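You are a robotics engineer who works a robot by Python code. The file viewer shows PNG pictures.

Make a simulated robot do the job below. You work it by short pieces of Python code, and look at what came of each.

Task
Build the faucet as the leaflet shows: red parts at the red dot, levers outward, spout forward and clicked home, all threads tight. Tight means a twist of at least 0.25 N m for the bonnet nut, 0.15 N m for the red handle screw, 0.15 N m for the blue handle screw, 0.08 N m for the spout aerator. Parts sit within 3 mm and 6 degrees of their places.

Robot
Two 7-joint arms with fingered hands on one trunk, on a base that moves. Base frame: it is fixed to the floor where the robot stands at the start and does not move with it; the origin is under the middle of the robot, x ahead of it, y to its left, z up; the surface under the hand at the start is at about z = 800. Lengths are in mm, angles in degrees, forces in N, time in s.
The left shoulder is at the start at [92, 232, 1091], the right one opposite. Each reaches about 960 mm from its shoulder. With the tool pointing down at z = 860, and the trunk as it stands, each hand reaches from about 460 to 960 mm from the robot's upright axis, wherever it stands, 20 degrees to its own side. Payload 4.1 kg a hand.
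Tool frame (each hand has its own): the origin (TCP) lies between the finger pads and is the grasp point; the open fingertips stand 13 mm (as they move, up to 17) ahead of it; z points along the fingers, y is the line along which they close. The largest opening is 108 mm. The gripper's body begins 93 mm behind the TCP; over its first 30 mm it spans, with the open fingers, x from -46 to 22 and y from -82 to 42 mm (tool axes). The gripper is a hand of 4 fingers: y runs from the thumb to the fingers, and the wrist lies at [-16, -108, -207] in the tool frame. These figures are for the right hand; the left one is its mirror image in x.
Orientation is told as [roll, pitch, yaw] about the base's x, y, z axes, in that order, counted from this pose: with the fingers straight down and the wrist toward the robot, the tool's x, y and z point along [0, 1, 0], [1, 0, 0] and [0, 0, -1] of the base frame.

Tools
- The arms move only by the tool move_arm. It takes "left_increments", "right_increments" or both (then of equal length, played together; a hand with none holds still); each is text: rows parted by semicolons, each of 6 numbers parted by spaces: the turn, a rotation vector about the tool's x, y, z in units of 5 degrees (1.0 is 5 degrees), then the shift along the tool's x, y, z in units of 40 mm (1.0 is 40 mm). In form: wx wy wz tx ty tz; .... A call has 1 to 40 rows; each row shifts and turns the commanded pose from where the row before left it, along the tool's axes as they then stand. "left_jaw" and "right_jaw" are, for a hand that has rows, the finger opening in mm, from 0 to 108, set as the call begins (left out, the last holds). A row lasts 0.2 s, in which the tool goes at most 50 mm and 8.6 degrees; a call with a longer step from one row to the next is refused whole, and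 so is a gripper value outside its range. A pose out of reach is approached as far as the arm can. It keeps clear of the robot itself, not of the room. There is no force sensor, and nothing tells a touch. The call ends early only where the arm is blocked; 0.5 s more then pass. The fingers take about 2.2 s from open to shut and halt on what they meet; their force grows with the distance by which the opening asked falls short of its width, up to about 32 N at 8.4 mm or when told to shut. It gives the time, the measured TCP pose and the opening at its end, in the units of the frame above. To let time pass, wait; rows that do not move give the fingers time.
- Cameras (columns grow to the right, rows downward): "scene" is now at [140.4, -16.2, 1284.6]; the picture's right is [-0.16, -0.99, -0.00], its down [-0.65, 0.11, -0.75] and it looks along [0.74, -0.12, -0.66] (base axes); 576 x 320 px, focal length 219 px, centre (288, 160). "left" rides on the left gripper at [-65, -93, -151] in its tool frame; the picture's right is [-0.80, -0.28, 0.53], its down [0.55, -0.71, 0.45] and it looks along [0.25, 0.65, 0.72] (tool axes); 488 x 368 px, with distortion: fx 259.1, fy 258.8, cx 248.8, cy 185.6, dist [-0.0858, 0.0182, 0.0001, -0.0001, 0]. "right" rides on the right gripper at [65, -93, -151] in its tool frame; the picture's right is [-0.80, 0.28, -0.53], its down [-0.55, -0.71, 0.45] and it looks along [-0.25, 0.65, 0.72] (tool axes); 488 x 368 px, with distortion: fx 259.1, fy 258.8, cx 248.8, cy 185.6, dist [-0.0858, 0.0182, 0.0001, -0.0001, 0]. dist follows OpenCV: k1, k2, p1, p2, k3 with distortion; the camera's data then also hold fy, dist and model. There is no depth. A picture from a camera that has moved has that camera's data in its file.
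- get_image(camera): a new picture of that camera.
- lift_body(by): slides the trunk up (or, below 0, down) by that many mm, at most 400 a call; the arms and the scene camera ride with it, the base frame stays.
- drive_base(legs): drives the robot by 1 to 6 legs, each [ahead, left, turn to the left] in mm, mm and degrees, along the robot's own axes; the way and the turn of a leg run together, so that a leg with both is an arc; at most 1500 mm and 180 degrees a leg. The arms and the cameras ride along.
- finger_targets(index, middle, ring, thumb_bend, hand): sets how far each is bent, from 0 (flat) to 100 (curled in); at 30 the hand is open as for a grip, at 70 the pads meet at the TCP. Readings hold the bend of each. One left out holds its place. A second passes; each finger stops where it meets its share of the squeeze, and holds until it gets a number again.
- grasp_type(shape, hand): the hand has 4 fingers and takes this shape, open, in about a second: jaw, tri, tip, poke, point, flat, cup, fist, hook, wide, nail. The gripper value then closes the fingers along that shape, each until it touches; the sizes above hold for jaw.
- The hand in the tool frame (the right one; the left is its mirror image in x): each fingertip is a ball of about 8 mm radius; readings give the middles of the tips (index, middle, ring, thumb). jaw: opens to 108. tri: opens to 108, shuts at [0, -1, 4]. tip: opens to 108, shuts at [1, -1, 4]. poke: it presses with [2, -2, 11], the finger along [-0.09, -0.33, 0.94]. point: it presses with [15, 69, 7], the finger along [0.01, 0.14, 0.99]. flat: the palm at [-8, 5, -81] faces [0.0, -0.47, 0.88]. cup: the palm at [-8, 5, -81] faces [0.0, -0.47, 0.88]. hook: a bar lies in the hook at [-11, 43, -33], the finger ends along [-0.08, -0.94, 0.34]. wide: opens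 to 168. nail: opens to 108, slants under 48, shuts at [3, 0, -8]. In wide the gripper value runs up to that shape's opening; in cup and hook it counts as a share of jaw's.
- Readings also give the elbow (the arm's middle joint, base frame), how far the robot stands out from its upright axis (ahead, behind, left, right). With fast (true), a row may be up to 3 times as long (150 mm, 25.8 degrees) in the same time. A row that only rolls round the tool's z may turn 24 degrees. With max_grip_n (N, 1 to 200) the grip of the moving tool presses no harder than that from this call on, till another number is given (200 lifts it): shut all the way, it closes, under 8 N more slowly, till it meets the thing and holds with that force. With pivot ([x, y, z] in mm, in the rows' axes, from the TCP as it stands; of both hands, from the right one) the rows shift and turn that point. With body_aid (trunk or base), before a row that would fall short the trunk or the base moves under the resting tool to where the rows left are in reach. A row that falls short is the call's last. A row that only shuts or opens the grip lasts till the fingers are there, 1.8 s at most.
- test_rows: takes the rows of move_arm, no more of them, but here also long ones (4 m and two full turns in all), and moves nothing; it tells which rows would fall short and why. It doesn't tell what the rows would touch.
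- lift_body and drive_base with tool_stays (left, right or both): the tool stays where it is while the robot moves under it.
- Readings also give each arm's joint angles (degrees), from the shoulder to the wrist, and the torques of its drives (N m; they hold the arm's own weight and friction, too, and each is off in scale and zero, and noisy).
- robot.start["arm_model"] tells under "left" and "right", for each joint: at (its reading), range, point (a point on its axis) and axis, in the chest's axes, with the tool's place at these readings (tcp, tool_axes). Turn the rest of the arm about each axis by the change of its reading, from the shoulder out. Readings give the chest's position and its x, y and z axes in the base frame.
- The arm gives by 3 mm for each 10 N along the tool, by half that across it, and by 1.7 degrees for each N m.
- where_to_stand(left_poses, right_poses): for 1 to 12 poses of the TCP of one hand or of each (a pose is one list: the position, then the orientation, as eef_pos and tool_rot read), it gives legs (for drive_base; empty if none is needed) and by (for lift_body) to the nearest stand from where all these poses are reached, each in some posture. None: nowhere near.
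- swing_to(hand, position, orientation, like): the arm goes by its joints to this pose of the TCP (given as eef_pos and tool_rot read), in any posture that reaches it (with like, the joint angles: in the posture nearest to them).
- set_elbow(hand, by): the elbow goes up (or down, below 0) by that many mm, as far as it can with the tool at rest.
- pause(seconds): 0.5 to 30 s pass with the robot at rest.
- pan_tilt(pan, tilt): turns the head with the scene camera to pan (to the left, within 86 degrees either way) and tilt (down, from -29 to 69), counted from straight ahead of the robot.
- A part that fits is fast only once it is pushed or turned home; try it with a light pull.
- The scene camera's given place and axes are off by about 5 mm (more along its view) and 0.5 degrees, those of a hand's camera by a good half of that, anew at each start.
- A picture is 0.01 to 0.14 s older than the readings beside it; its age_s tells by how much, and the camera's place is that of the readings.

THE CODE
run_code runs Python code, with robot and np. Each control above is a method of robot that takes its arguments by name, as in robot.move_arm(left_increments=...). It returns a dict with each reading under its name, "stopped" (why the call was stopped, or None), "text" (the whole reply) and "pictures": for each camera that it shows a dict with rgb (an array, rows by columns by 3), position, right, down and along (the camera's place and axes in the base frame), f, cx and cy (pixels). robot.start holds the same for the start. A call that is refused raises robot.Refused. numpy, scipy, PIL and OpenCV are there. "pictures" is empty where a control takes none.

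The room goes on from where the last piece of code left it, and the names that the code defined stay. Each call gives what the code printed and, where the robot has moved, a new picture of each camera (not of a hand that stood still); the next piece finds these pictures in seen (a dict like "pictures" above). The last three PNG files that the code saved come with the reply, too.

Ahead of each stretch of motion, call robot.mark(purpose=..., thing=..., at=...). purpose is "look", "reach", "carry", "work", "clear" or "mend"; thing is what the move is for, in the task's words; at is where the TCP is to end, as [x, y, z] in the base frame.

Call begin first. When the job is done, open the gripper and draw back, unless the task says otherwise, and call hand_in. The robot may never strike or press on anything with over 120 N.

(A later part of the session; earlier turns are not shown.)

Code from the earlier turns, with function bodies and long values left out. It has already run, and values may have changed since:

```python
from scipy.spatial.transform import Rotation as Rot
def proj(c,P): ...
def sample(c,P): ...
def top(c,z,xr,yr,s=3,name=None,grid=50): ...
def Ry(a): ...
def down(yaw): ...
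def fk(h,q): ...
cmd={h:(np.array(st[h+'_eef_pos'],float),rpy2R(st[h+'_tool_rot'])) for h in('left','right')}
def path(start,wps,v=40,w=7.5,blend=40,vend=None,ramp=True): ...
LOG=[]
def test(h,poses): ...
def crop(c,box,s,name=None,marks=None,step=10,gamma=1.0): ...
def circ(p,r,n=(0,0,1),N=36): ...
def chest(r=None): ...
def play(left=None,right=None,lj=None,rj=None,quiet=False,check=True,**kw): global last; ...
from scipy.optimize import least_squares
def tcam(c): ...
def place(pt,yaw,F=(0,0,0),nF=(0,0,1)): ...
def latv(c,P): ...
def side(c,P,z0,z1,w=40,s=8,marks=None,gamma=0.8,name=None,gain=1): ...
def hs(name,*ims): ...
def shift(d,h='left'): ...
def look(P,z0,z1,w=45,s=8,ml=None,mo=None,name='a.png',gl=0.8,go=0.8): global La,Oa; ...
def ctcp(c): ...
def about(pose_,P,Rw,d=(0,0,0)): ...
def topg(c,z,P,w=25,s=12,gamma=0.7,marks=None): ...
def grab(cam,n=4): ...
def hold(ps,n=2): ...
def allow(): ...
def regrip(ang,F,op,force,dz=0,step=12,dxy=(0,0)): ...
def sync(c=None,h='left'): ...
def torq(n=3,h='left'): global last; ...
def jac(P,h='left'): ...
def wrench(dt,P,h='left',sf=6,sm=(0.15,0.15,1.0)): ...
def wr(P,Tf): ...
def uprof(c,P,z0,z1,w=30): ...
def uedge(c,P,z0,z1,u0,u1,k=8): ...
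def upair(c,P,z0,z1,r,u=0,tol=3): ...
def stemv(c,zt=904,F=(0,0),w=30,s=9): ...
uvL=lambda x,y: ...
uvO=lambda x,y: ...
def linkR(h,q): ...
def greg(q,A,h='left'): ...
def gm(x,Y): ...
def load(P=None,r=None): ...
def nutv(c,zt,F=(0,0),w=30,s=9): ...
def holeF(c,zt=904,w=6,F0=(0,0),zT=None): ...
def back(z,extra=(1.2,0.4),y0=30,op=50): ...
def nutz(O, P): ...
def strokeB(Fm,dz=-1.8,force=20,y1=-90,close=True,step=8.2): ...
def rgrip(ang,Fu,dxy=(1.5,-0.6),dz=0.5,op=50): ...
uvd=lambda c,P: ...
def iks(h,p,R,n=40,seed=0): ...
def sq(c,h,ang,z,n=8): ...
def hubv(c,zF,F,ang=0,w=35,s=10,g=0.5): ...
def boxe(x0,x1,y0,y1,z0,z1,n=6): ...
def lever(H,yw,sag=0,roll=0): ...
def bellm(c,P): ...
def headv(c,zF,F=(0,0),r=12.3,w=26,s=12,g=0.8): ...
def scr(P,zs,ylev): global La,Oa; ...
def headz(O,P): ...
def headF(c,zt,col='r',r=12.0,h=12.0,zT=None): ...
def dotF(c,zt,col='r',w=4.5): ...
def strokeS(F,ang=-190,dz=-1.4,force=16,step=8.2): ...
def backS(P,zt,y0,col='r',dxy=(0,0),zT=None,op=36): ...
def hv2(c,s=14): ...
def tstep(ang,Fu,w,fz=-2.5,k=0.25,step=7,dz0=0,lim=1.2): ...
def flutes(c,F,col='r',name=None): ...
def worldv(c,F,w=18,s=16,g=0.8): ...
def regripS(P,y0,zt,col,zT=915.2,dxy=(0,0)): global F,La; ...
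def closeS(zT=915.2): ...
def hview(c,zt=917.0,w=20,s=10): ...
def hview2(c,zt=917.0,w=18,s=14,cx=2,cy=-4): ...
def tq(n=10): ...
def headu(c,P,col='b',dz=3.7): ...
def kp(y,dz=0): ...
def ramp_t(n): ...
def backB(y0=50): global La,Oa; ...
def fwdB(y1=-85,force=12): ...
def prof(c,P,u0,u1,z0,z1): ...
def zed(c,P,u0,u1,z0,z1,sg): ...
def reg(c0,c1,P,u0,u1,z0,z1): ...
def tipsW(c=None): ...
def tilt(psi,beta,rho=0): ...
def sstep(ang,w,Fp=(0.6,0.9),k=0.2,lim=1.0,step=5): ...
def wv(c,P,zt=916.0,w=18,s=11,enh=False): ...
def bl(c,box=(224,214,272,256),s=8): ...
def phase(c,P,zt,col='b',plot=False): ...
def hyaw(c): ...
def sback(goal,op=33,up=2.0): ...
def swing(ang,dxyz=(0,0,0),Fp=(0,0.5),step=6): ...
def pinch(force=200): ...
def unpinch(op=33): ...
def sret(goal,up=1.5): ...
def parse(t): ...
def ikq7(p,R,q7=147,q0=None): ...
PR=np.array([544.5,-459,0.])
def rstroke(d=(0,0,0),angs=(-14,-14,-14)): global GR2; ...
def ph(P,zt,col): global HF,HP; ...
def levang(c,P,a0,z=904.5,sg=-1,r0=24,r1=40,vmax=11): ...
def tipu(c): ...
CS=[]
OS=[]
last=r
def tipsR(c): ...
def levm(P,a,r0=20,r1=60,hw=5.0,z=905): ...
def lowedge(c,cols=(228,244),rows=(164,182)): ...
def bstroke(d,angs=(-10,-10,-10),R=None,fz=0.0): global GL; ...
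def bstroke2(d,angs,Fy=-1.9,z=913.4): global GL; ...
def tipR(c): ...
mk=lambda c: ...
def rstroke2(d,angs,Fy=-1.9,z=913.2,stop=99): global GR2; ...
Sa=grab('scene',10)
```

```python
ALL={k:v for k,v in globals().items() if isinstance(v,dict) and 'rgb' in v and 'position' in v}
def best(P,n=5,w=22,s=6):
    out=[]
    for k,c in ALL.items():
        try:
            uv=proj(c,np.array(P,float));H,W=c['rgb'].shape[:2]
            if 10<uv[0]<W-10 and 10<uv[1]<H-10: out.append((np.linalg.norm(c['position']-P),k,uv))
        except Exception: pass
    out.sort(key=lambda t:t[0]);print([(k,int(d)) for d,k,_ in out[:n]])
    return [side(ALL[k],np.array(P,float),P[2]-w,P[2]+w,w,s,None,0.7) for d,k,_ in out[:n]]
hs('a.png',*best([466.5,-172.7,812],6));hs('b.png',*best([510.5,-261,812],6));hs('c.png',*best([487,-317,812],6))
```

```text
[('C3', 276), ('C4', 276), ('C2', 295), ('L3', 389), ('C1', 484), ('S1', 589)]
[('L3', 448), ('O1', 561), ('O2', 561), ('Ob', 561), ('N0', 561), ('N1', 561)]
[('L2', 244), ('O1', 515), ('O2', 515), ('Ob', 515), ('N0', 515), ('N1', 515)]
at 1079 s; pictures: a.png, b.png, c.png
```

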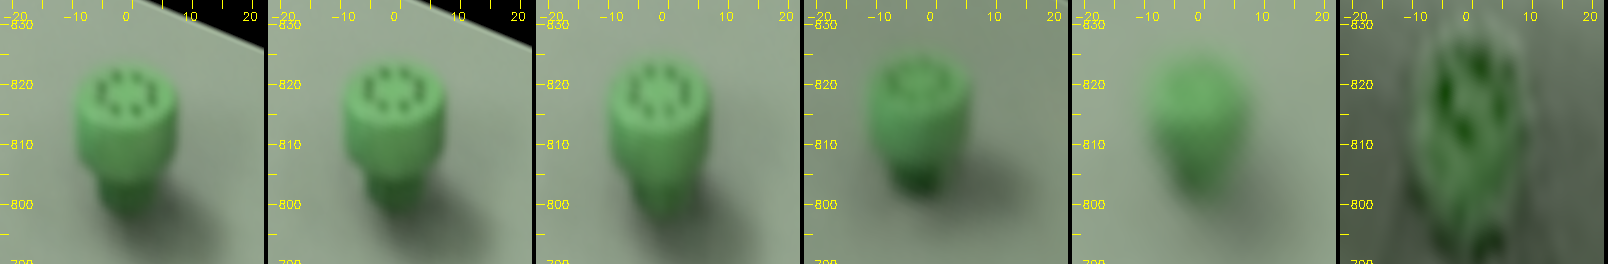

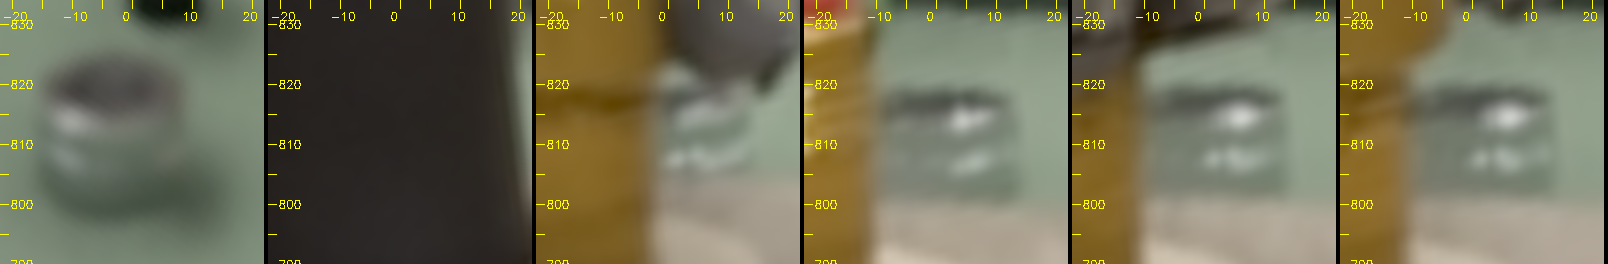

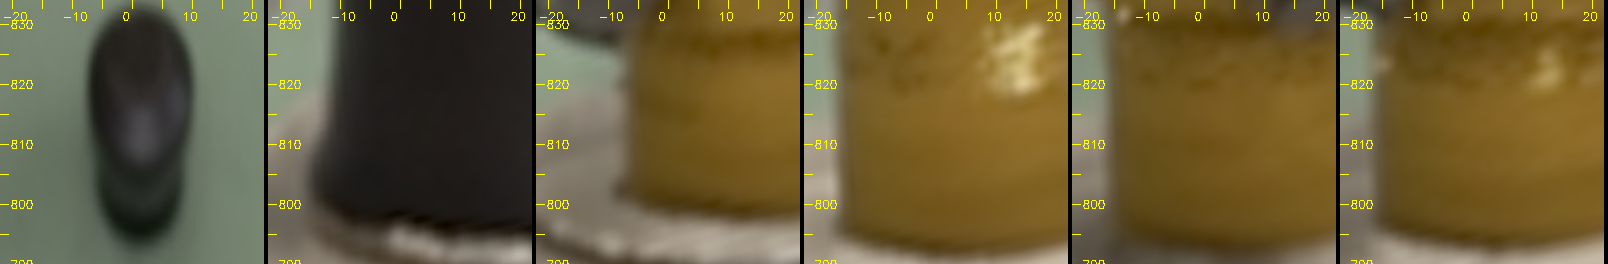

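```python
rg=np.array(robot.start['arm_model']['left']['range'])
def ikn(h,p,R,q0,wq=0.02):
    c,A=chest();pc=A.T@(np.array(p)-c);Rc=A.T@R;q0=np.array(q0,float);rg=np.array(robot.start['arm_model'][h]['range'])
    def f(q):
        a,B,_,_=fk(h,q);return np.r_[a-pc,Rot.from_matrix(Rc.T@B).as_rotvec()*300,wq*(q-q0)]
    o=least_squares(f,np.clip(q0,rg[:,0]+3,rg[:,1]-3),bounds=(rg[:,0]+2,rg[:,1]-2));P=c+fk(h,o.x)[2]@A.T
    return o.x,P[3].round(),round(np.linalg.norm(o.fun[:6]),1)
qu=[90,55,-95,125,75,-45,45]
for y in(-20,-35,-50,-65,-80):
  for z in (819,870):
    q,el,e=ikn('left',(466.5,-172.7,z),down(y),qu);print(y,z,q.round(),el,e)
# what did earlier picks near there look like
import re
for t in LOG:
    m=re.search(r'left_eef_pos: \[(.*?)\]',t);
    if m:
        p=np.array(eval(m.group(1)))
        if p[0]<520 and p[2]<840: print(p,re.search(r'left_tool_rot: \[(.*?)\]',t).group(1),re.search(r'left_joint angles: \[(.*?)\]',t).group(1),re.search(r'chest position: \[(.*?)\]',t).group(1))
```

```text
-20 819 [ 115.   56. -145.  142.    9.  -45.  128.] [ 384.  112. 1268.] 19.7
-20 870 [ 124.   59. -145.  142.   20.  -37.  122.] [ 353.  111. 1313.] 34.6
-35 819 [ 114.   62. -145.  142.    2.  -37.  116.] [ 365.  144. 1262.] 1.2
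-35 870 [ 122.   65. -145.  142.   13.  -29.  110.] [ 336.  147. 1299.] 17.3
-50 819 [ 101.   71. -128.  142.   19.  -30.   81.] [ 341.  199. 1208.] 0.1
-50 870 [ 121.   69. -144.  142.   15.  -21.   93.] [ 321.  170. 1290.] 0.1
-65 819 [  88.   75. -108.  142.   48.  -29.   41.] [ 327.  226. 1164.] 0.0
-65 870 [ 116.   72. -134.  142.   44.  -16.   53.] [ 316.  188. 1270.] 0.0
-80 819 [ 86.  74. -99. 139.  78. -30.   5.] [ 331.  225. 1158.] 0.0
-80 870 [ 88.  77. -91. 140.  90. -35.   1.] [ 316.  231. 1177.] 0.0
[482.8  42.3 819. ] -0.3, -0.2, -30.0 14.9, 95.3, -31.3, 139.6, 59.7, -41.7, 34.9 4.5, -304.3, 1067.1
[482.8  42.2 819.1] -0.3, -0.2, -30.0 14.9, 95.4, -31.3, 139.7, 59.7, -41.7, 34.9 4.5, -304.3, 1067.2
at 1079 s; pictures: none, as the robot has not moved
```

```python
GP=np.array([466.0,-172.5])
robot.mark(purpose='clear',thing='red handle screw',at=[548,-450,955])
unpinch(42);sync()
s=cmd['left']
P1=path(s,[shift((0,0,16)),(np.array([545,-440,958.]),tilt(-66,58,1))],v=22,blend=8)
P2=path(P1[-1],[(np.array([505,-300,950.]),tilt(-75,20)),place([*GP,868],-80)],v=40,blend=50)
r=test('left',P1+P2);print(len(P1),len(P2))
```

```text
every row is in reach
left fingertips at the last pose, as now bent (base frame): [[471.0, -200.0, 862.0], [474.0, -165.0, 917.0], [491.0, -159.0, 926.0], [463.0, -141.0, 863.0]]
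5 12
at 1081 s; pictures: scene, left
```

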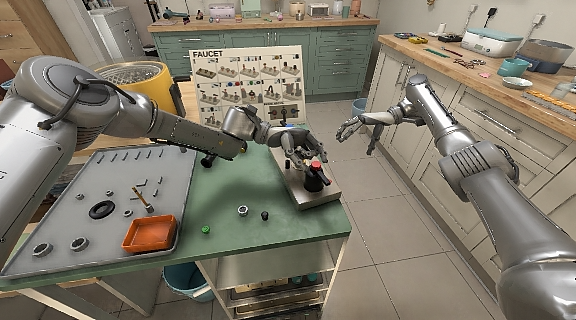

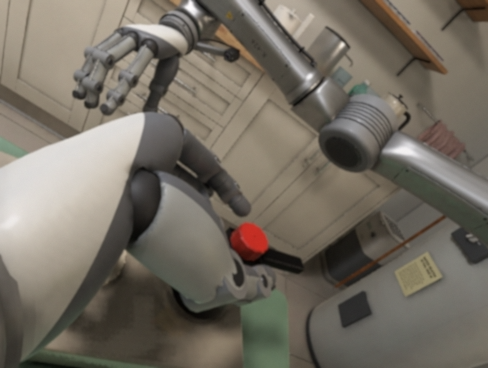

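```python
print(phase(grab('left',10),PR,916,'r'))
robot.mark(purpose='reach',thing='green piece',at=[466,-172.5,819])
full=path(s,[shift((0,0,16)),(np.array([545,-440,958.]),tilt(-66,58,1)),(np.array([505,-300,950.]),tilt(-75,20)),place([*GP,868],-80)],v=38,blend=30)
print(len(full),[p[0].round() for p in full[:5]])
play(left=full);print(last['left_elbow'])
last=robot.grasp_type(shape='tri',hand='left');print(last['left_fingertips'])
La=grab('left',8);crop(La,(0,0,488,368),2,name='a.png',step=0,marks=[(circ([*GP,818.5],8.25),(255,0,0))])
```

```text
(11.3, 0.056, array([ 544.7, -457.8]), 12.4, 151)
14 [array([ 549., -458.,  926.]), array([ 548., -452.,  939.]), array([ 545., -440.,  953.]), array([ 539., -419.,  957.]), array([ 532., -393.,  955.])]
left t 1084.7 pos [ 466.8 -170.8  866.6] rot [-0.2, -0.3, -80.1] err [ 0.8  1.7 -1.4] [-0.33  0.15 -0.1 ] open 45.6 q [ 120   68 -144  127  -13   12   96] 
[325.3, 168.0, 1284.7]
[[-8.0, 61.0, 3.5], [8.9, 58.2, 3.6], [27.3, -7.2, -60.2], [7.0, -61.8, 2.8]]
at 1086 s; pictures: scene, left, a.png
```

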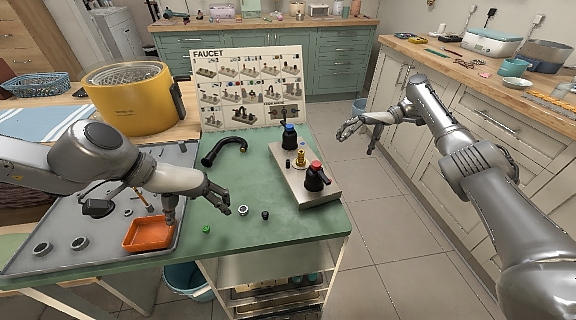

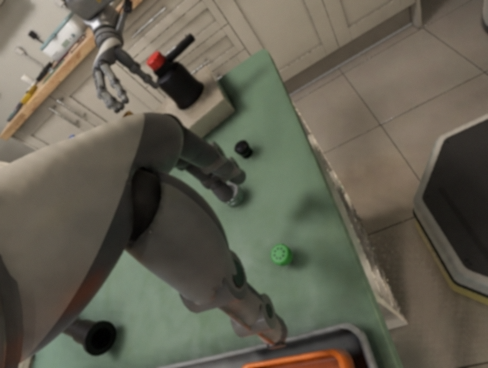

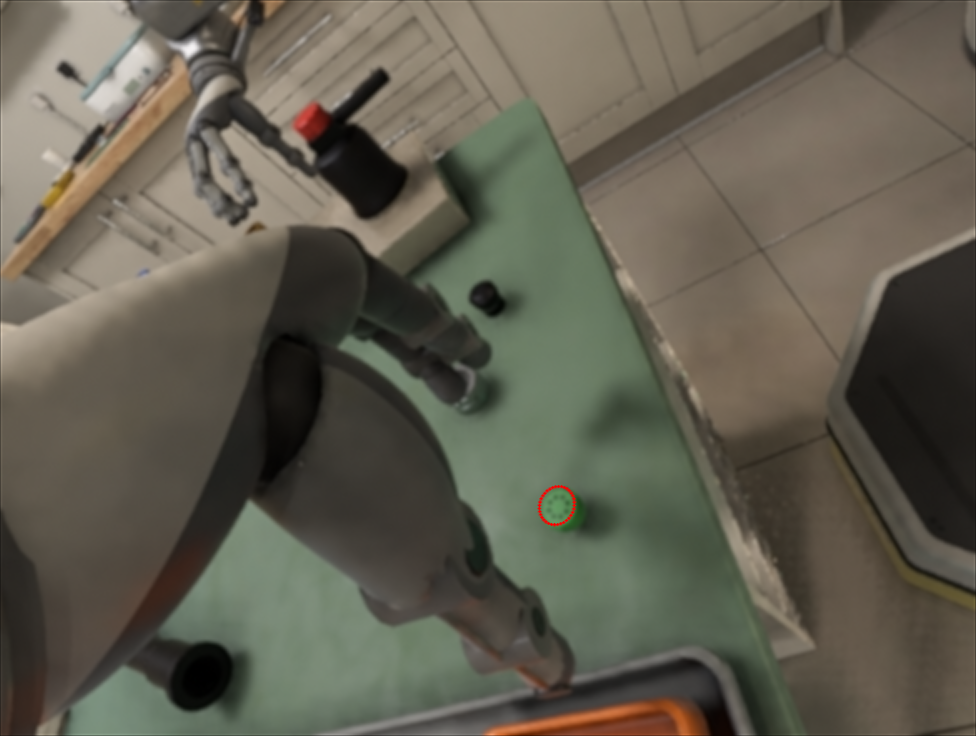

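```python
Lg0=La
play(left=hold(path(cmd['left'],[place([*GP,834],-80,F=(0.7,0.5,0))],v=7),4),lj=30,max_grip_n=6)
La=grab('left',10);print(last['left_fingertips'],ctcp(La)[0])
def gcen(c,P,z):
    xs=np.arange(-16,16,0.2);X,Y=np.meshgrid(xs+P[0],xs+P[1],indexing='ij');im=sample(c,np.stack([X,Y,np.full_like(X,z)],-1)).astype(np.float32);return im
hs('a.png',topg(Lg0,818.5,GP,20,14,0.7,marks=[(circ([*GP,818.5],8.25),(255,0,0))]),topg(La,818.5,GP,20,14,0.7,marks=[(circ([*GP,818.5],8.25),(255,0,0))]),side(La,np.r_[GP,812],790,850,25,9,[(circ([*GP,818.5],8.25),(255,0,0)),(circ([*GP,803.5],4.7),(255,0,0))],0.7))
```

```text
left t 1088.0 pos [ 464.9 -170.9  834.2] rot [-0.3, -0.2, -80.1] err [-0.49  1.    0.2 ] [-0.25  0.26 -0.1 ] open 29.9 q [ 114   67 -142  126  -13    9   94] 
[[-9.0, 23.1, 3.5], [9.6, 22.6, 4.5], [27.3, -7.2, -60.2], [1.4, -23.8, 2.6]] [ 463.01 -169.74  833.45]
at 1088 s; pictures: scene, left, a.png
```

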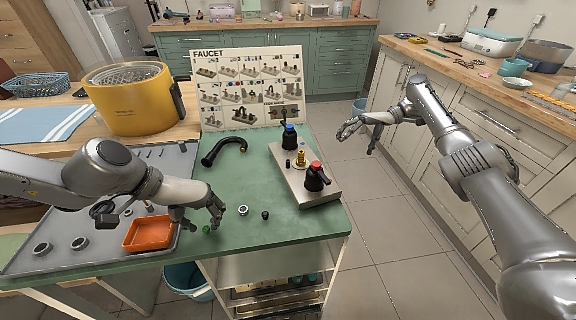

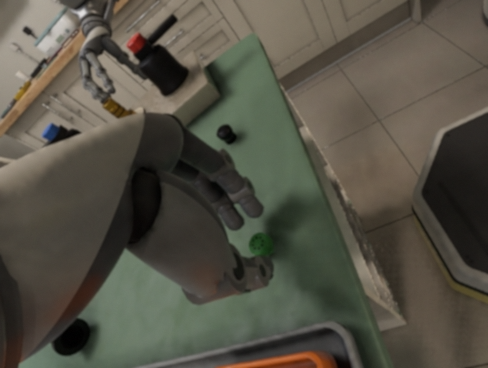

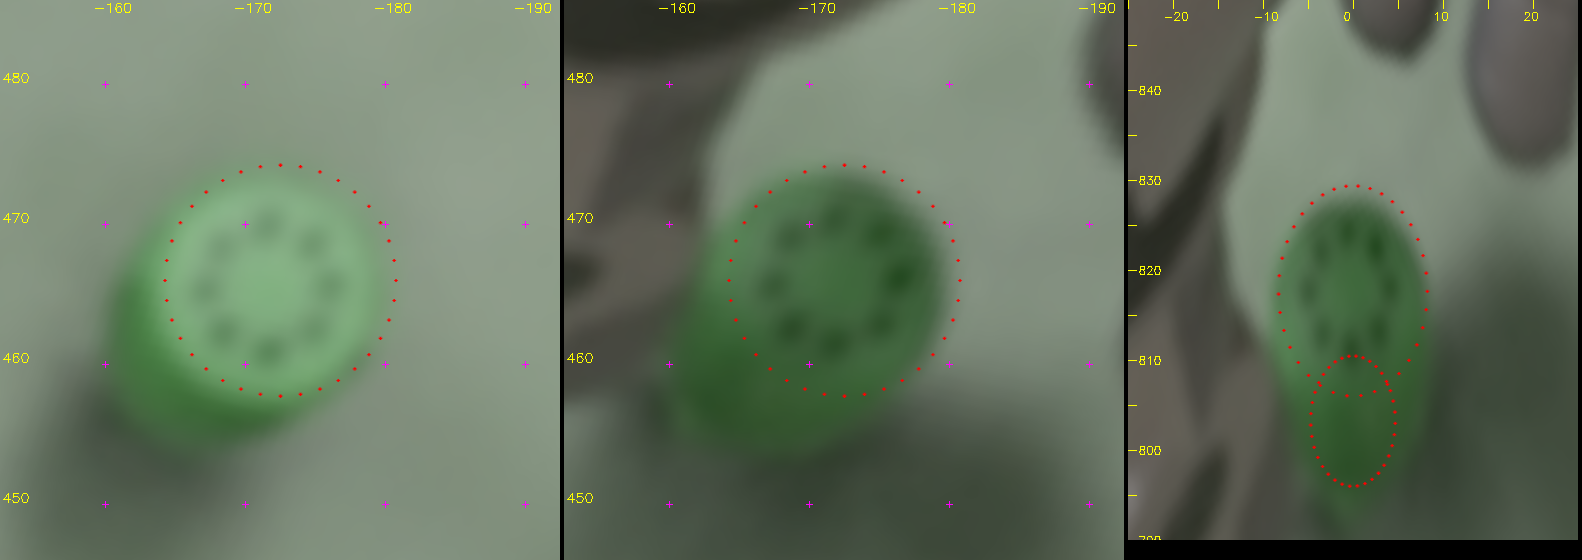

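```python
play(left=hold(path(cmd['left'],[shift((2.3,-1.6,-15))],v=5),1))
La=grab('left',10);print(last['left_fingertips'],ctcp(La)[0]);TL=tipsW(La)
mk=[(circ([*GP,818.0],8.25),(255,0,0)),(ctcp(La)[0]*[1,1,0]+[0.6,-0.6,818],(0,255,255))]
hs('a.png',topg(La,818,GP,20,14,0.7,marks=mk),crop(La,(215,190,305,290),5.6,gamma=0.7,step=0))
```

```text
left t 1089.5 pos [ 467.4 -171.2  818.1] rot [-0.3, -0.2, -80.1] err [-0.29  2.3  -0.9 ] [-0.25  0.26 -0.1 ] open 29.4 q [ 111   66 -140  126  -13    8   93] 
[[-9.0, 23.1, 3.5], [9.6, 22.6, 4.5], [27.3, -7.2, -60.2], [1.4, -23.8, 2.6]] [ 466.88 -171.11  816.97]
at 1090 s; pictures: scene, left, a.png
```

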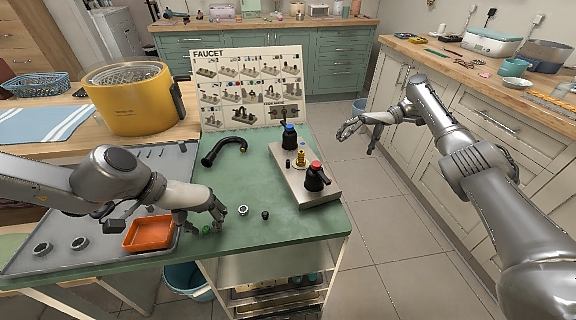

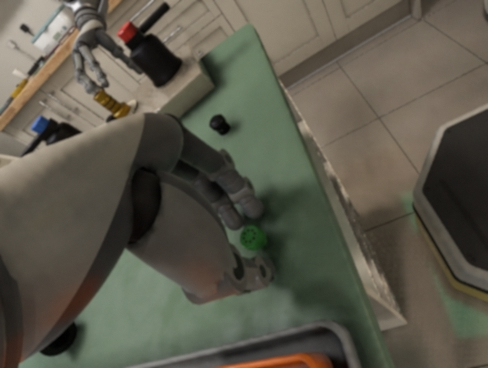

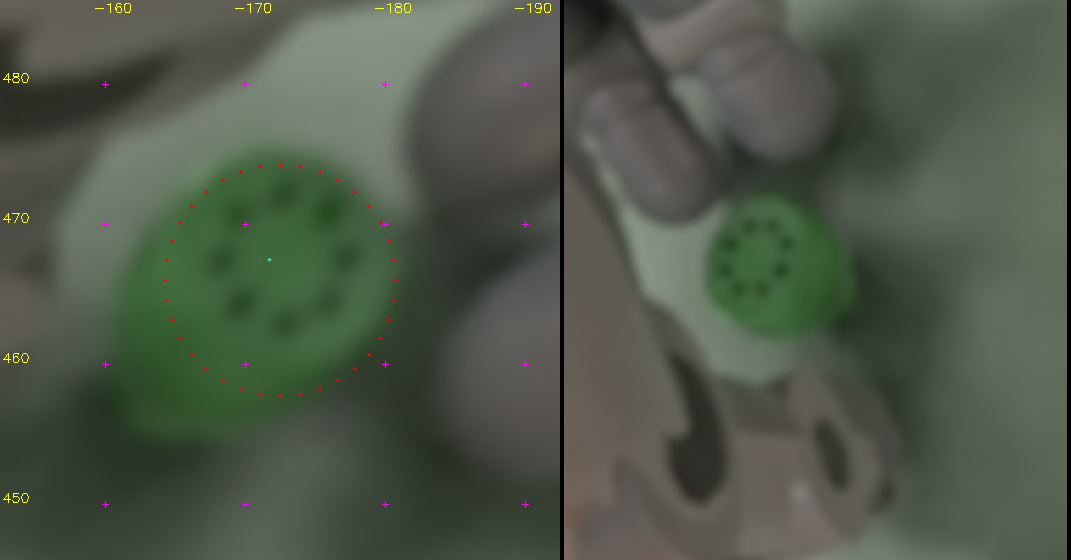

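```python
play(left=hold([shift((0.3,-1.2,0.8))],1),quiet=True)
play(left=hold([cmd['left']],1),lj=0,max_grip_n=6);print(last['left_fingertips'])
Lc=grab('left',10)
hs('a.png',topg(Lc,818,GP,20,14,0.7,marks=mk),crop(Lc,(215,190,305,290),5.6,gamma=0.7,step=0))
```

```text
left t 1091.5 pos [ 468.1 -172.   818.9] rot [-0.3, -0.2, -80.1] err [ 0.11  2.7  -0.9 ] [-0.25  0.26 -0.1 ] open 9.2 q [ 111   66 -140  125  -13    8   93] 
[[-9.6, 10.8, 5.6], [9.8, 12.1, 4.0], [27.5, -6.7, -63.5], [0.1, -14.3, 3.0]]
at 1092 s; pictures: scene, left, a.png
```

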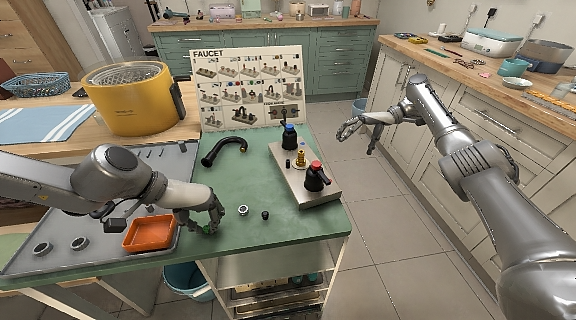

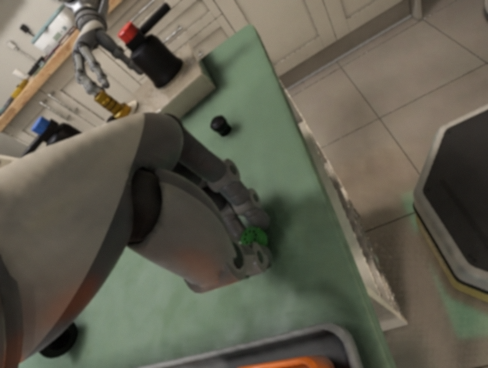

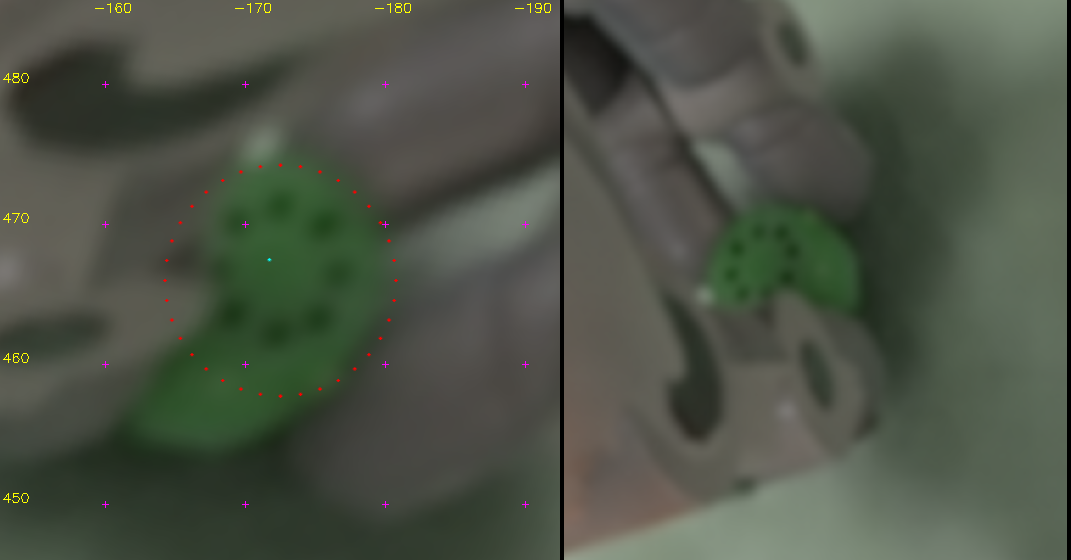

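```python
CP=np.array([638,-440.3])
robot.mark(purpose='carry',thing='green piece',at=[638,-440.3,891])
sync(Lc);s=cmd['left']
full=path(s,[shift((0,0,25)),place([540,-290,925],-62),place([*CP,922],-35)],v=38,blend=40)
test('left',full)
play(left=hold(full,1),lj=0,max_grip_n=8);print(last['left_elbow'],last['left_fingertips'])
PC=np.array([*CP,0.])
mk=lambda c:[(circ([*CP,882.7],9.5),(0,255,255)),(circ([*CP,882.7],5),(0,255,255))]
look(PC,865,935,30,9,mk)
crop(La,(0,0,488,368),2,name='b.png',step=0)
```

```text
every row is in reach
left fingertips at the last pose, as now bent (base frame): [[641.0, -457.0, 918.0], [653.0, -442.0, 919.0], [648.0, -416.0, 986.0], [626.0, -433.0, 920.0]]
left t 1094.6 pos [ 639.1 -442.3  924.4] rot [0.1, -0.1, -35.2] err [ 1.1 -2.   2.4] [ 0.02 -0.14 -0.2 ] open 8.5 q [ 138   16 -145   98   36    0  133] 
[360.6, -180.9, 1351.0] [[-10.4, 9.7, 5.3], [9.1, 11.3, 4.0], [27.1, -3.6, -70.7], [-0.1, -13.6, 2.9]]
lat L [-0. -1.] lat O [1.   0.02]
at 1095 s; pictures: scene, left, a.png, b.png
```

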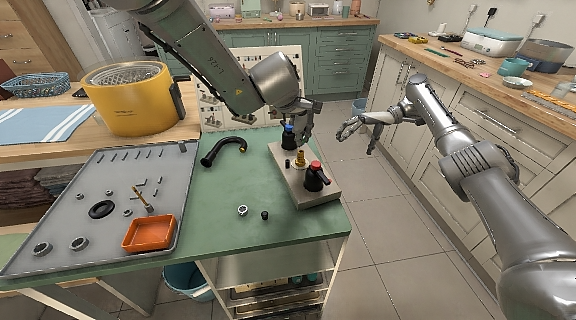

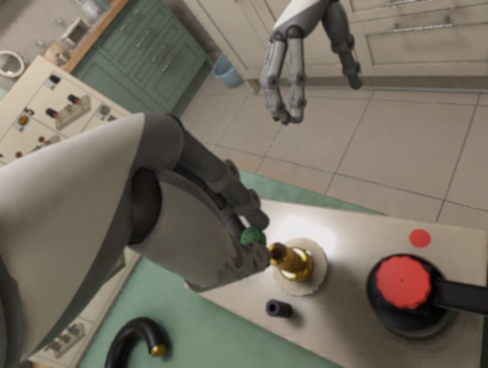

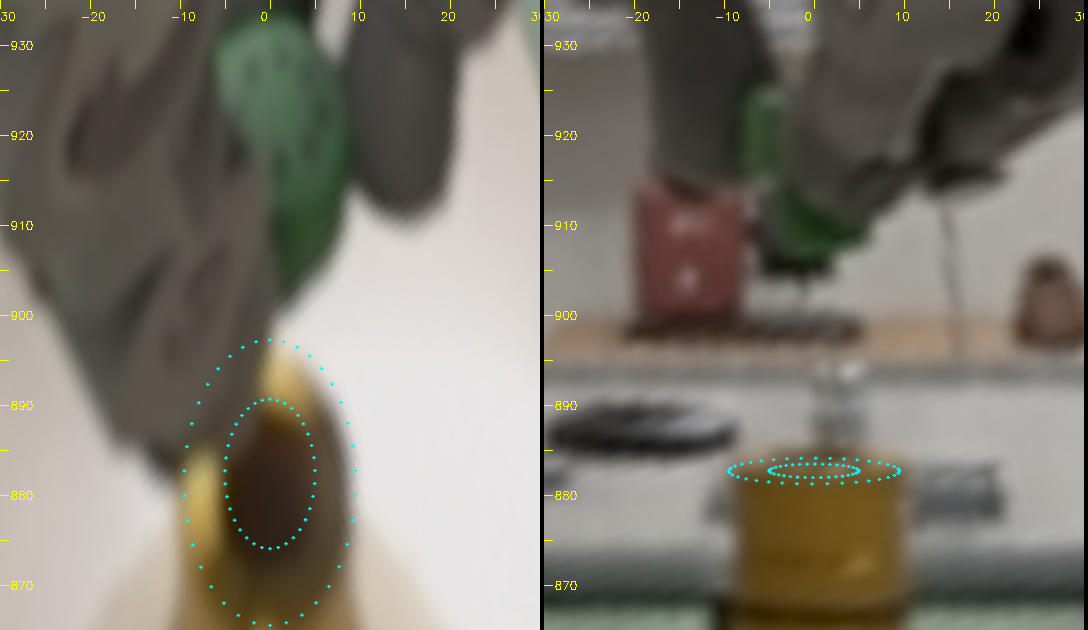

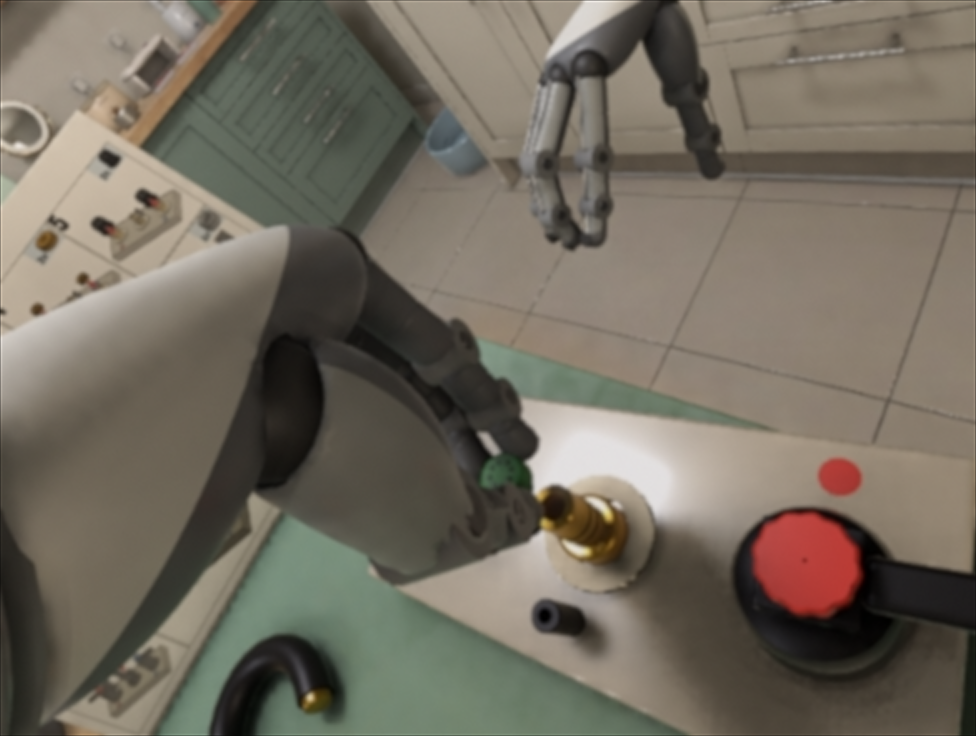

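```python
La=grab('left',16);Oa=grab('right',16)
print(levang(La,(545,-458),194,sg=1,r0=22,r1=42,vmax=14),levang(La,(545,-458),194,sg=-1,r0=22,r1=42,vmax=14))
T=tcam(La);Tc=tcam(Lc)
hs('a.png',side(Oa,PC,895,935,22,16,None,0.55),topg(T,-1,(0,0),18,17,0.55),topg(Tc,-1,(0,0),18,17,0.55))
def deckm(yaw,C,z=833.5,L=140,W=60):
    e=np.array([np.cos(np.radians(yaw)),np.sin(np.radians(yaw)),0]);n=np.array([-e[1],e[0],0]);C=np.array([*C,z])
    return np.vstack([C+e*t+n*s*W for t in np.arange(-L,L+1,10) for s in(-1,1)]+[C+e*s*L+n*t for t in np.arange(-W,W+1,10) for s in(-1,1)])
hs('b.png',topg(La,904.5,(525,-462),45,8,0.6,marks=[(levm((545,-458.3),191.4),(0,255,0))]),top(La,833.5,(490,690),(-540,-360),3.6,grid=20))
```

```text
(179.7, 3.8) (207.5, -3.0)
at 1095 s; pictures: a.png, b.png
```

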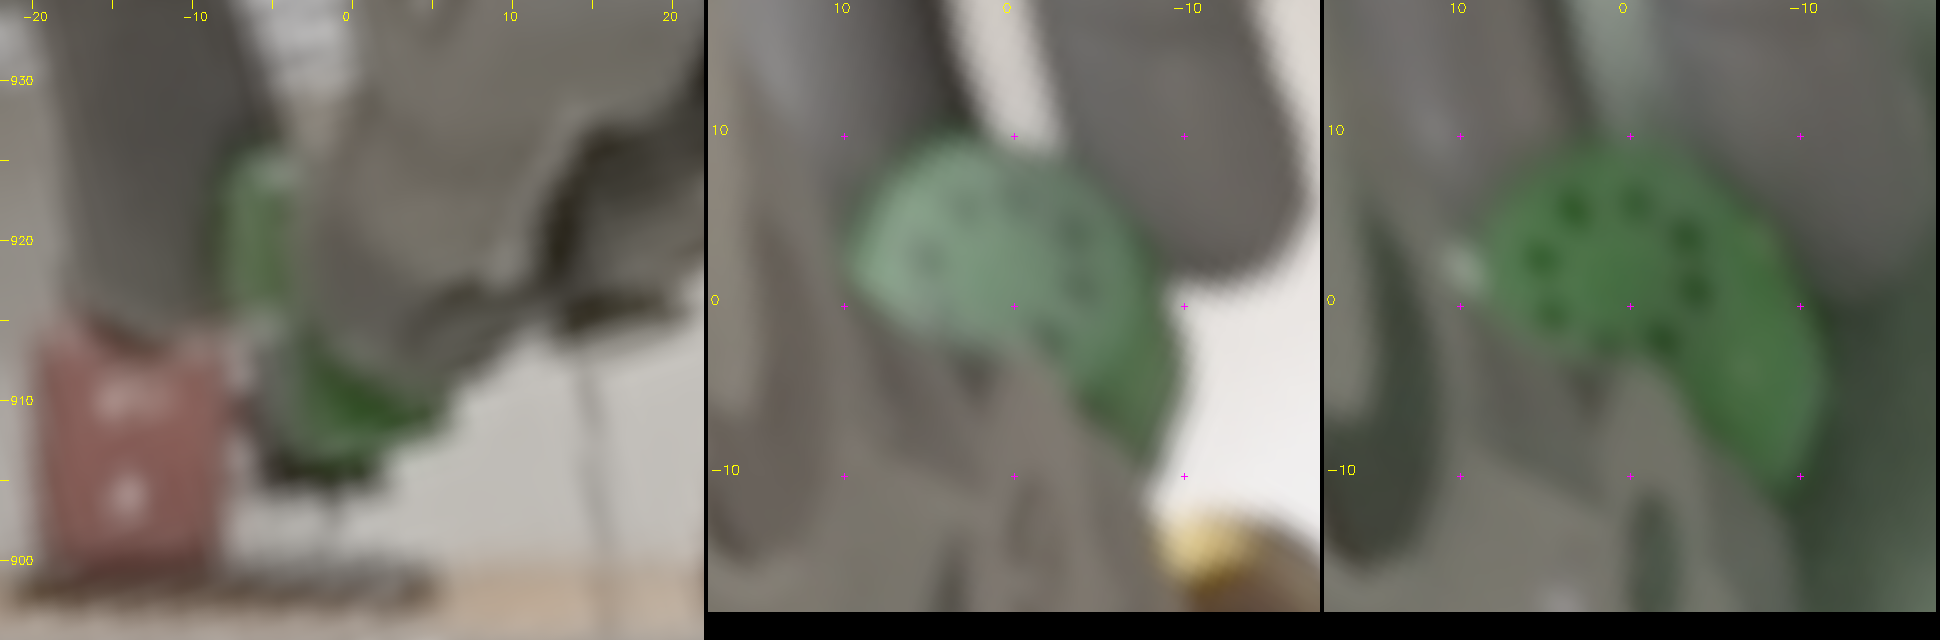

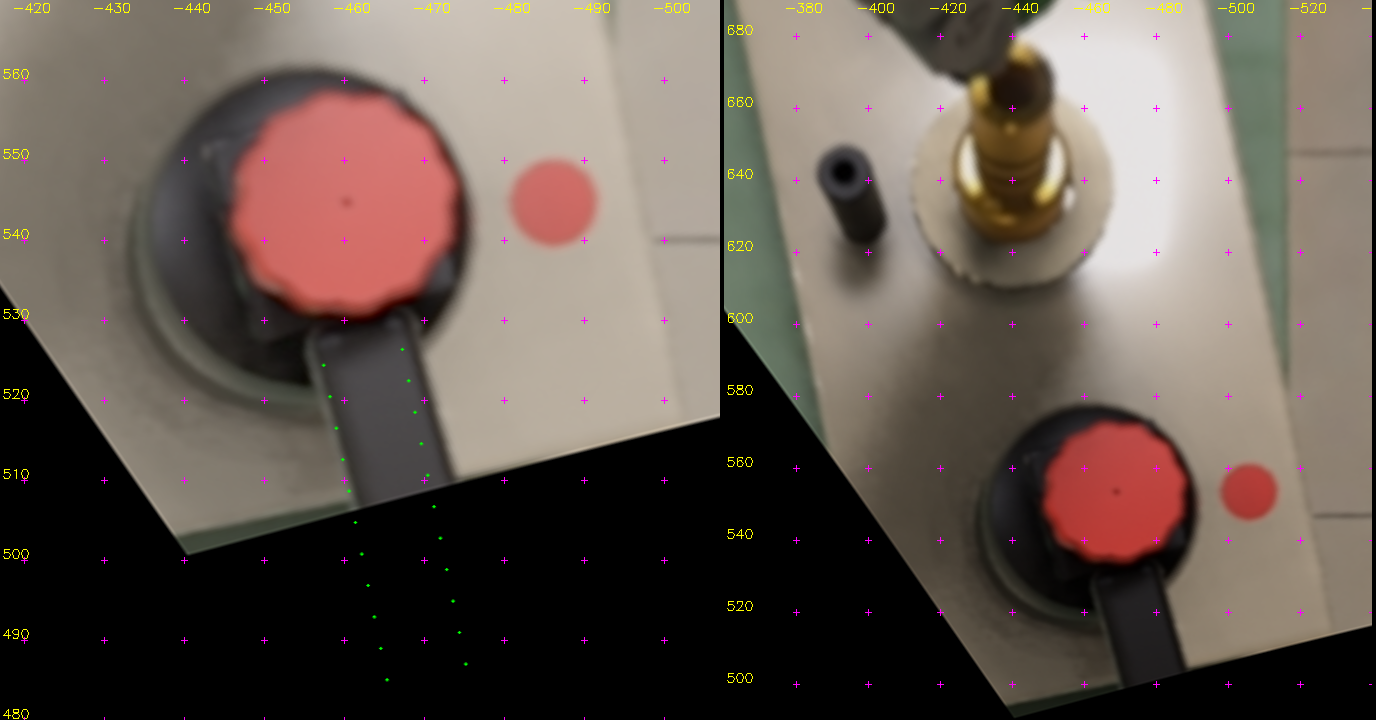

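```python
pb=cmd['left'][0]+[1.7,0,-15]
g=about(cmd['left'],pb,Ry(7),(-0.7,1.5,-21))
play(left=hold(path(cmd['left'],[g],v=7),1));print(last['left_fingertips'])
La=grab('left',12);Oa=grab('right',12)
hs('a.png',side(La,PC,865,915,22,14,mk(La),0.7),side(Oa,PC,865,915,22,14,mk(Oa),0.6));print(latv(La,PC)[0],latv(Oa,PC)[0])
```

```text
left t 1097.5 pos [ 638.7 -440.1  902.1] rot [-3.9, 5.6, -35.4] err [-0.44 -1.3   1.  ] [ 0.03 -0.18 -0.21] open 6.7 q [ 115   28 -108   98   83  -36   69] 
[[-9.0, 10.6, 4.8], [10.5, 12.1, 4.1], [27.1, -3.6, -70.7], [-0.1, -13.6, 2.9]]
[-0.02 -1.    0.  ] [1.   0.02 0.  ]
at 1098 s; pictures: scene, left, a.png
```

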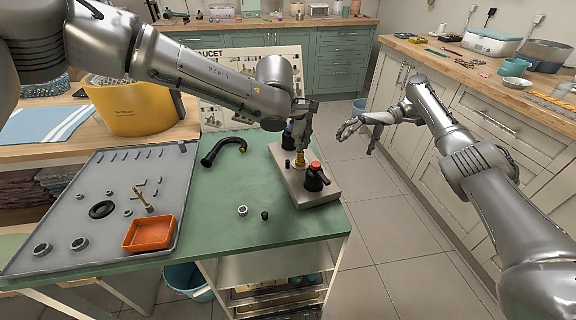

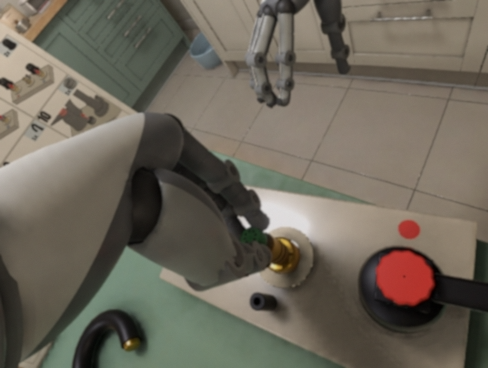

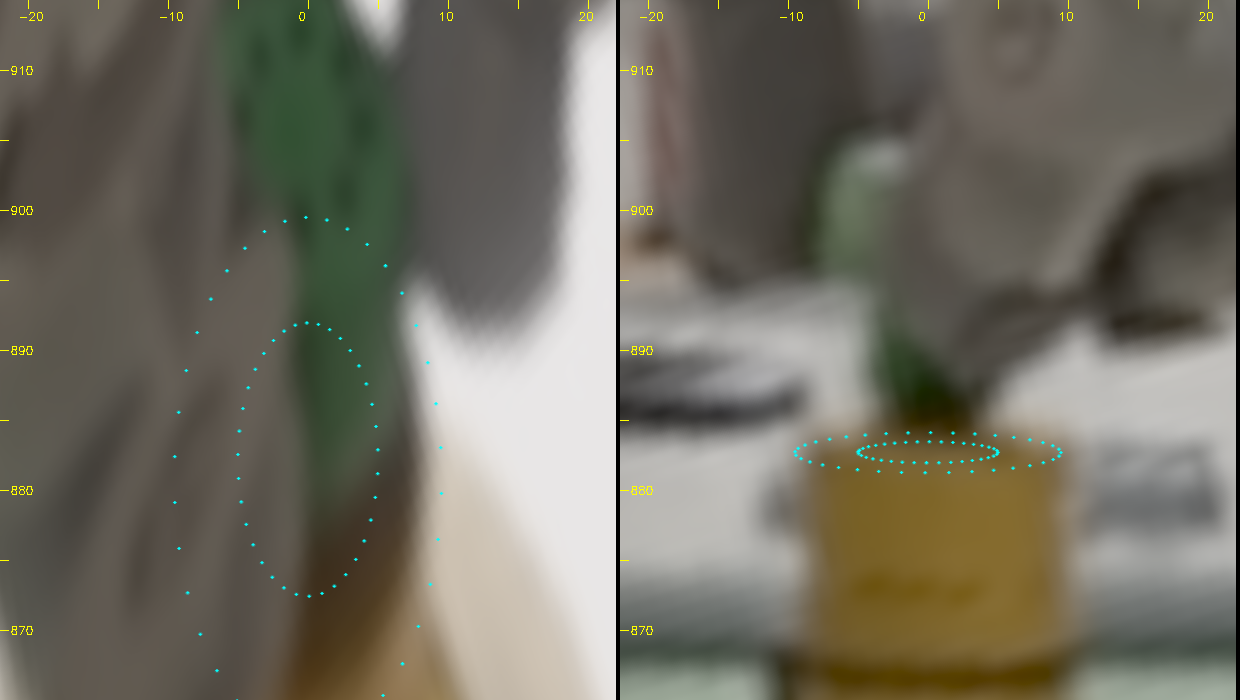

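```python
w0=load();print(w0)
play(left=hold(path(cmd['left'],[shift((0.2,0.5,-6))],v=3,ramp=False),1),quiet=True);w=load();print(w,last['left_eef_pos'],last['left_fingertips']);O1_=grab('right',8)
if w[2]-w0[2]>-3:
    play(left=hold(path(cmd['left'],[shift((0,0,-5))],v=2.5,ramp=False),1),quiet=True);w=load();print(w,last['left_eef_pos'],last['left_fingertips'])
La=grab('left',12);Oa=grab('right',12)
hs('a.png',side(La,PC,865,915,22,12,None,0.7),side(O1_,PC,865,915,22,12,None,0.6),side(Oa,PC,865,915,22,12,None,0.6))
```

```text
[-0.46  0.82  1.22 -0.06  0.02  0.05]
[ 1.22  0.38 -0.57  0.05  0.05 -0.05] [640.4, -439.8, 897.7] [[-9.0, 10.6, 4.8], [10.2, 11.3, 4.0], [27.1, -3.6, -70.7], [-0.3, -15.3, 4.1]]
[ 0.78  1.13 -2.33 -0.02  0.13 -0.07] [639.9, -441.3, 893.2] [[-9.0, 10.6, 4.8], [10.2, 11.3, 4.0], [27.1, -3.6, -70.7], [-0.2, -15.7, 3.0]]
at 1100 s; pictures: scene, left, a.png
```

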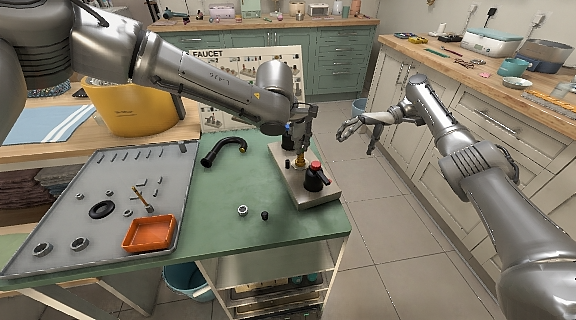

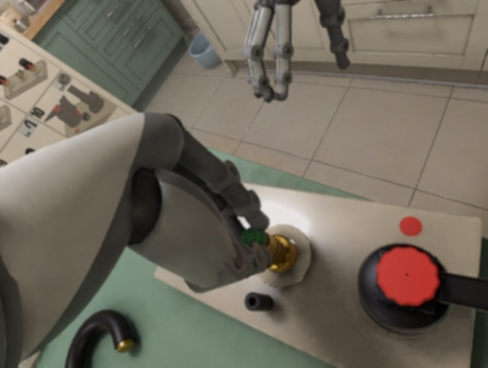

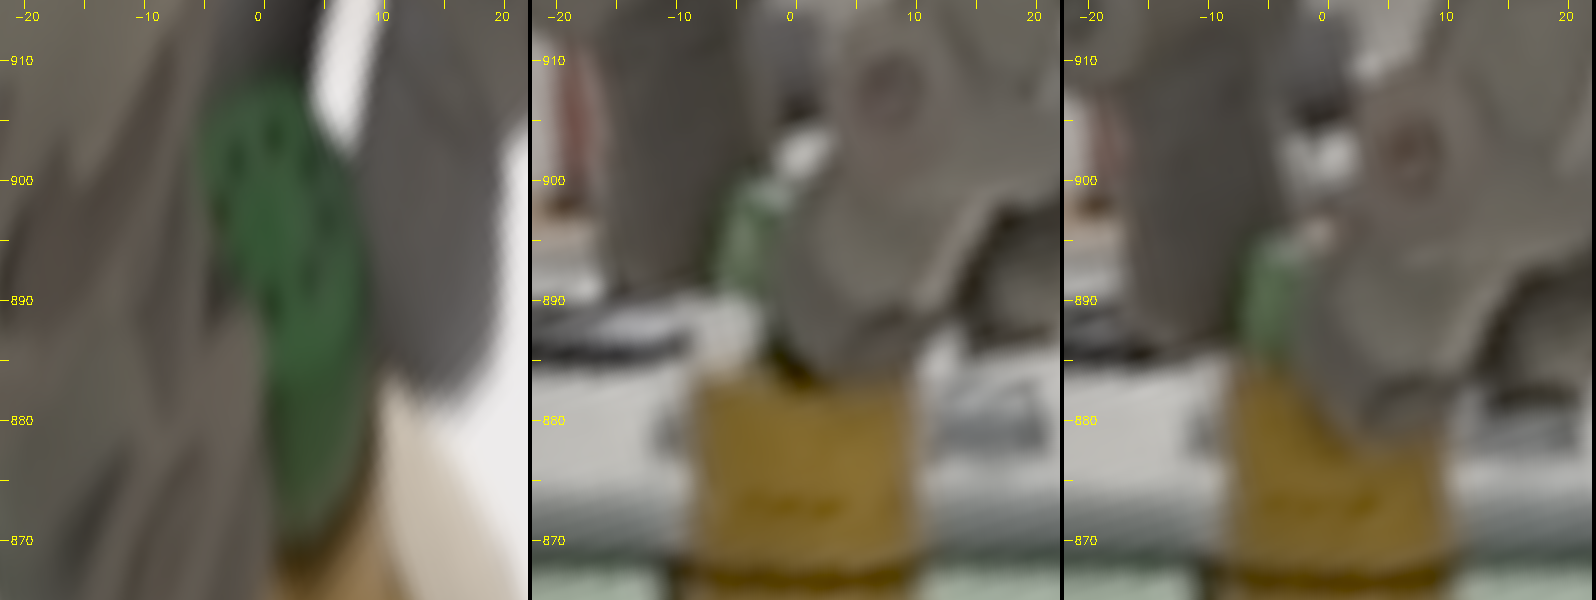

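```python
robot.mark(purpose='work',thing='green piece',at=[639,-440.5,890])
play(left=hold(path(cmd['left'],[shift((-0.4,0.4,-2.5))],v=1.3,ramp=False),1),lj=0,max_grip_n=12,quiet=True);w=load();print(w,last['left_eef_pos'],last['left_fingertips'])
O2_=Oa;La=grab('left',12);Oa=grab('right',12)
hs('a.png',side(La,PC,865,915,22,12,None,0.7),side(O2_,PC,865,915,22,12,None,0.6),side(Oa,PC,865,915,22,12,None,0.6))
```

```text
[-1.02  3.08 -5.92 -0.19  0.08 -0.05] [639.3, -440.3, 892.5] [[-10.3, 9.5, 4.3], [10.2, 11.3, 4.0], [27.1, -3.6, -70.7], [-0.3, -13.5, 3.2]]
at 1101 s; pictures: scene, a.png
```

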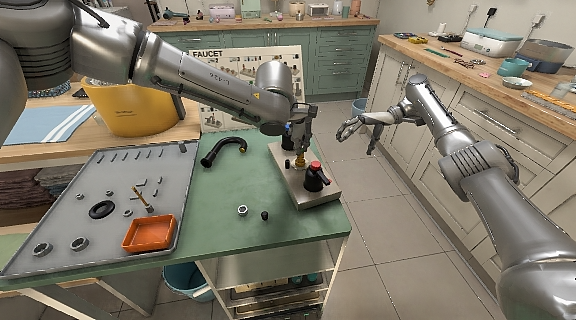

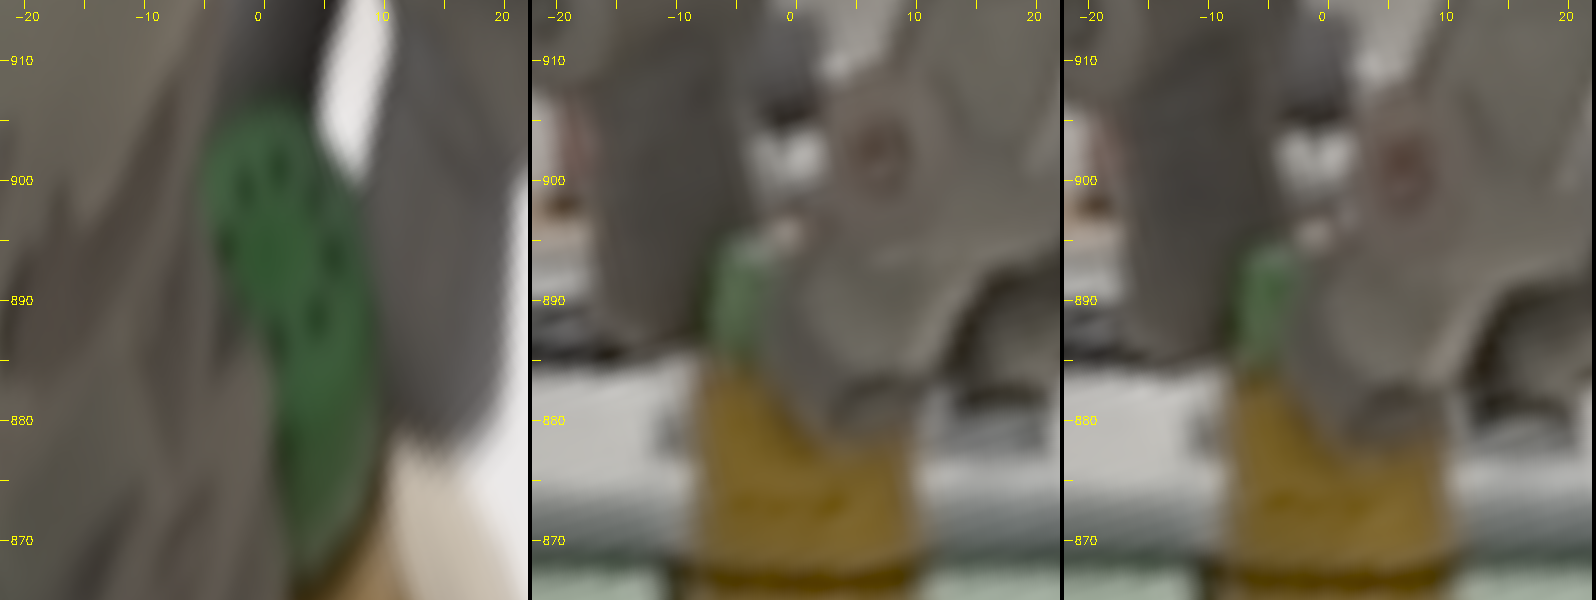

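```python
robot.mark(purpose='clear',thing='green piece',at=[639,-440,915])
play(left=hold([shift((0,0,1.5))],2),lj=28,quiet=True)
play(left=path(cmd['left'],[(cmd['left'][0]+[0,0,26],down(-35))],v=10))
La=grab('left',12);Oa=grab('right',16)
hs('a.png',side(La,PC,865,915,22,12,None,0.7),side(Oa,PC,860,910,22,12,None,0.6),topg(La,894,CP,22,13.6,0.7))
```

```text
left t 1103.6 pos [ 637.8 -438.6  916.4] rot [0.0, 0.2, -35.2] err [-1.14 -0.7   1.3 ] [ 0.12  0.16 -0.2 ] open 28.5 q [ 116   30 -109  103   69  -38   79]
at 1104 s; pictures: scene, left, a.png
```

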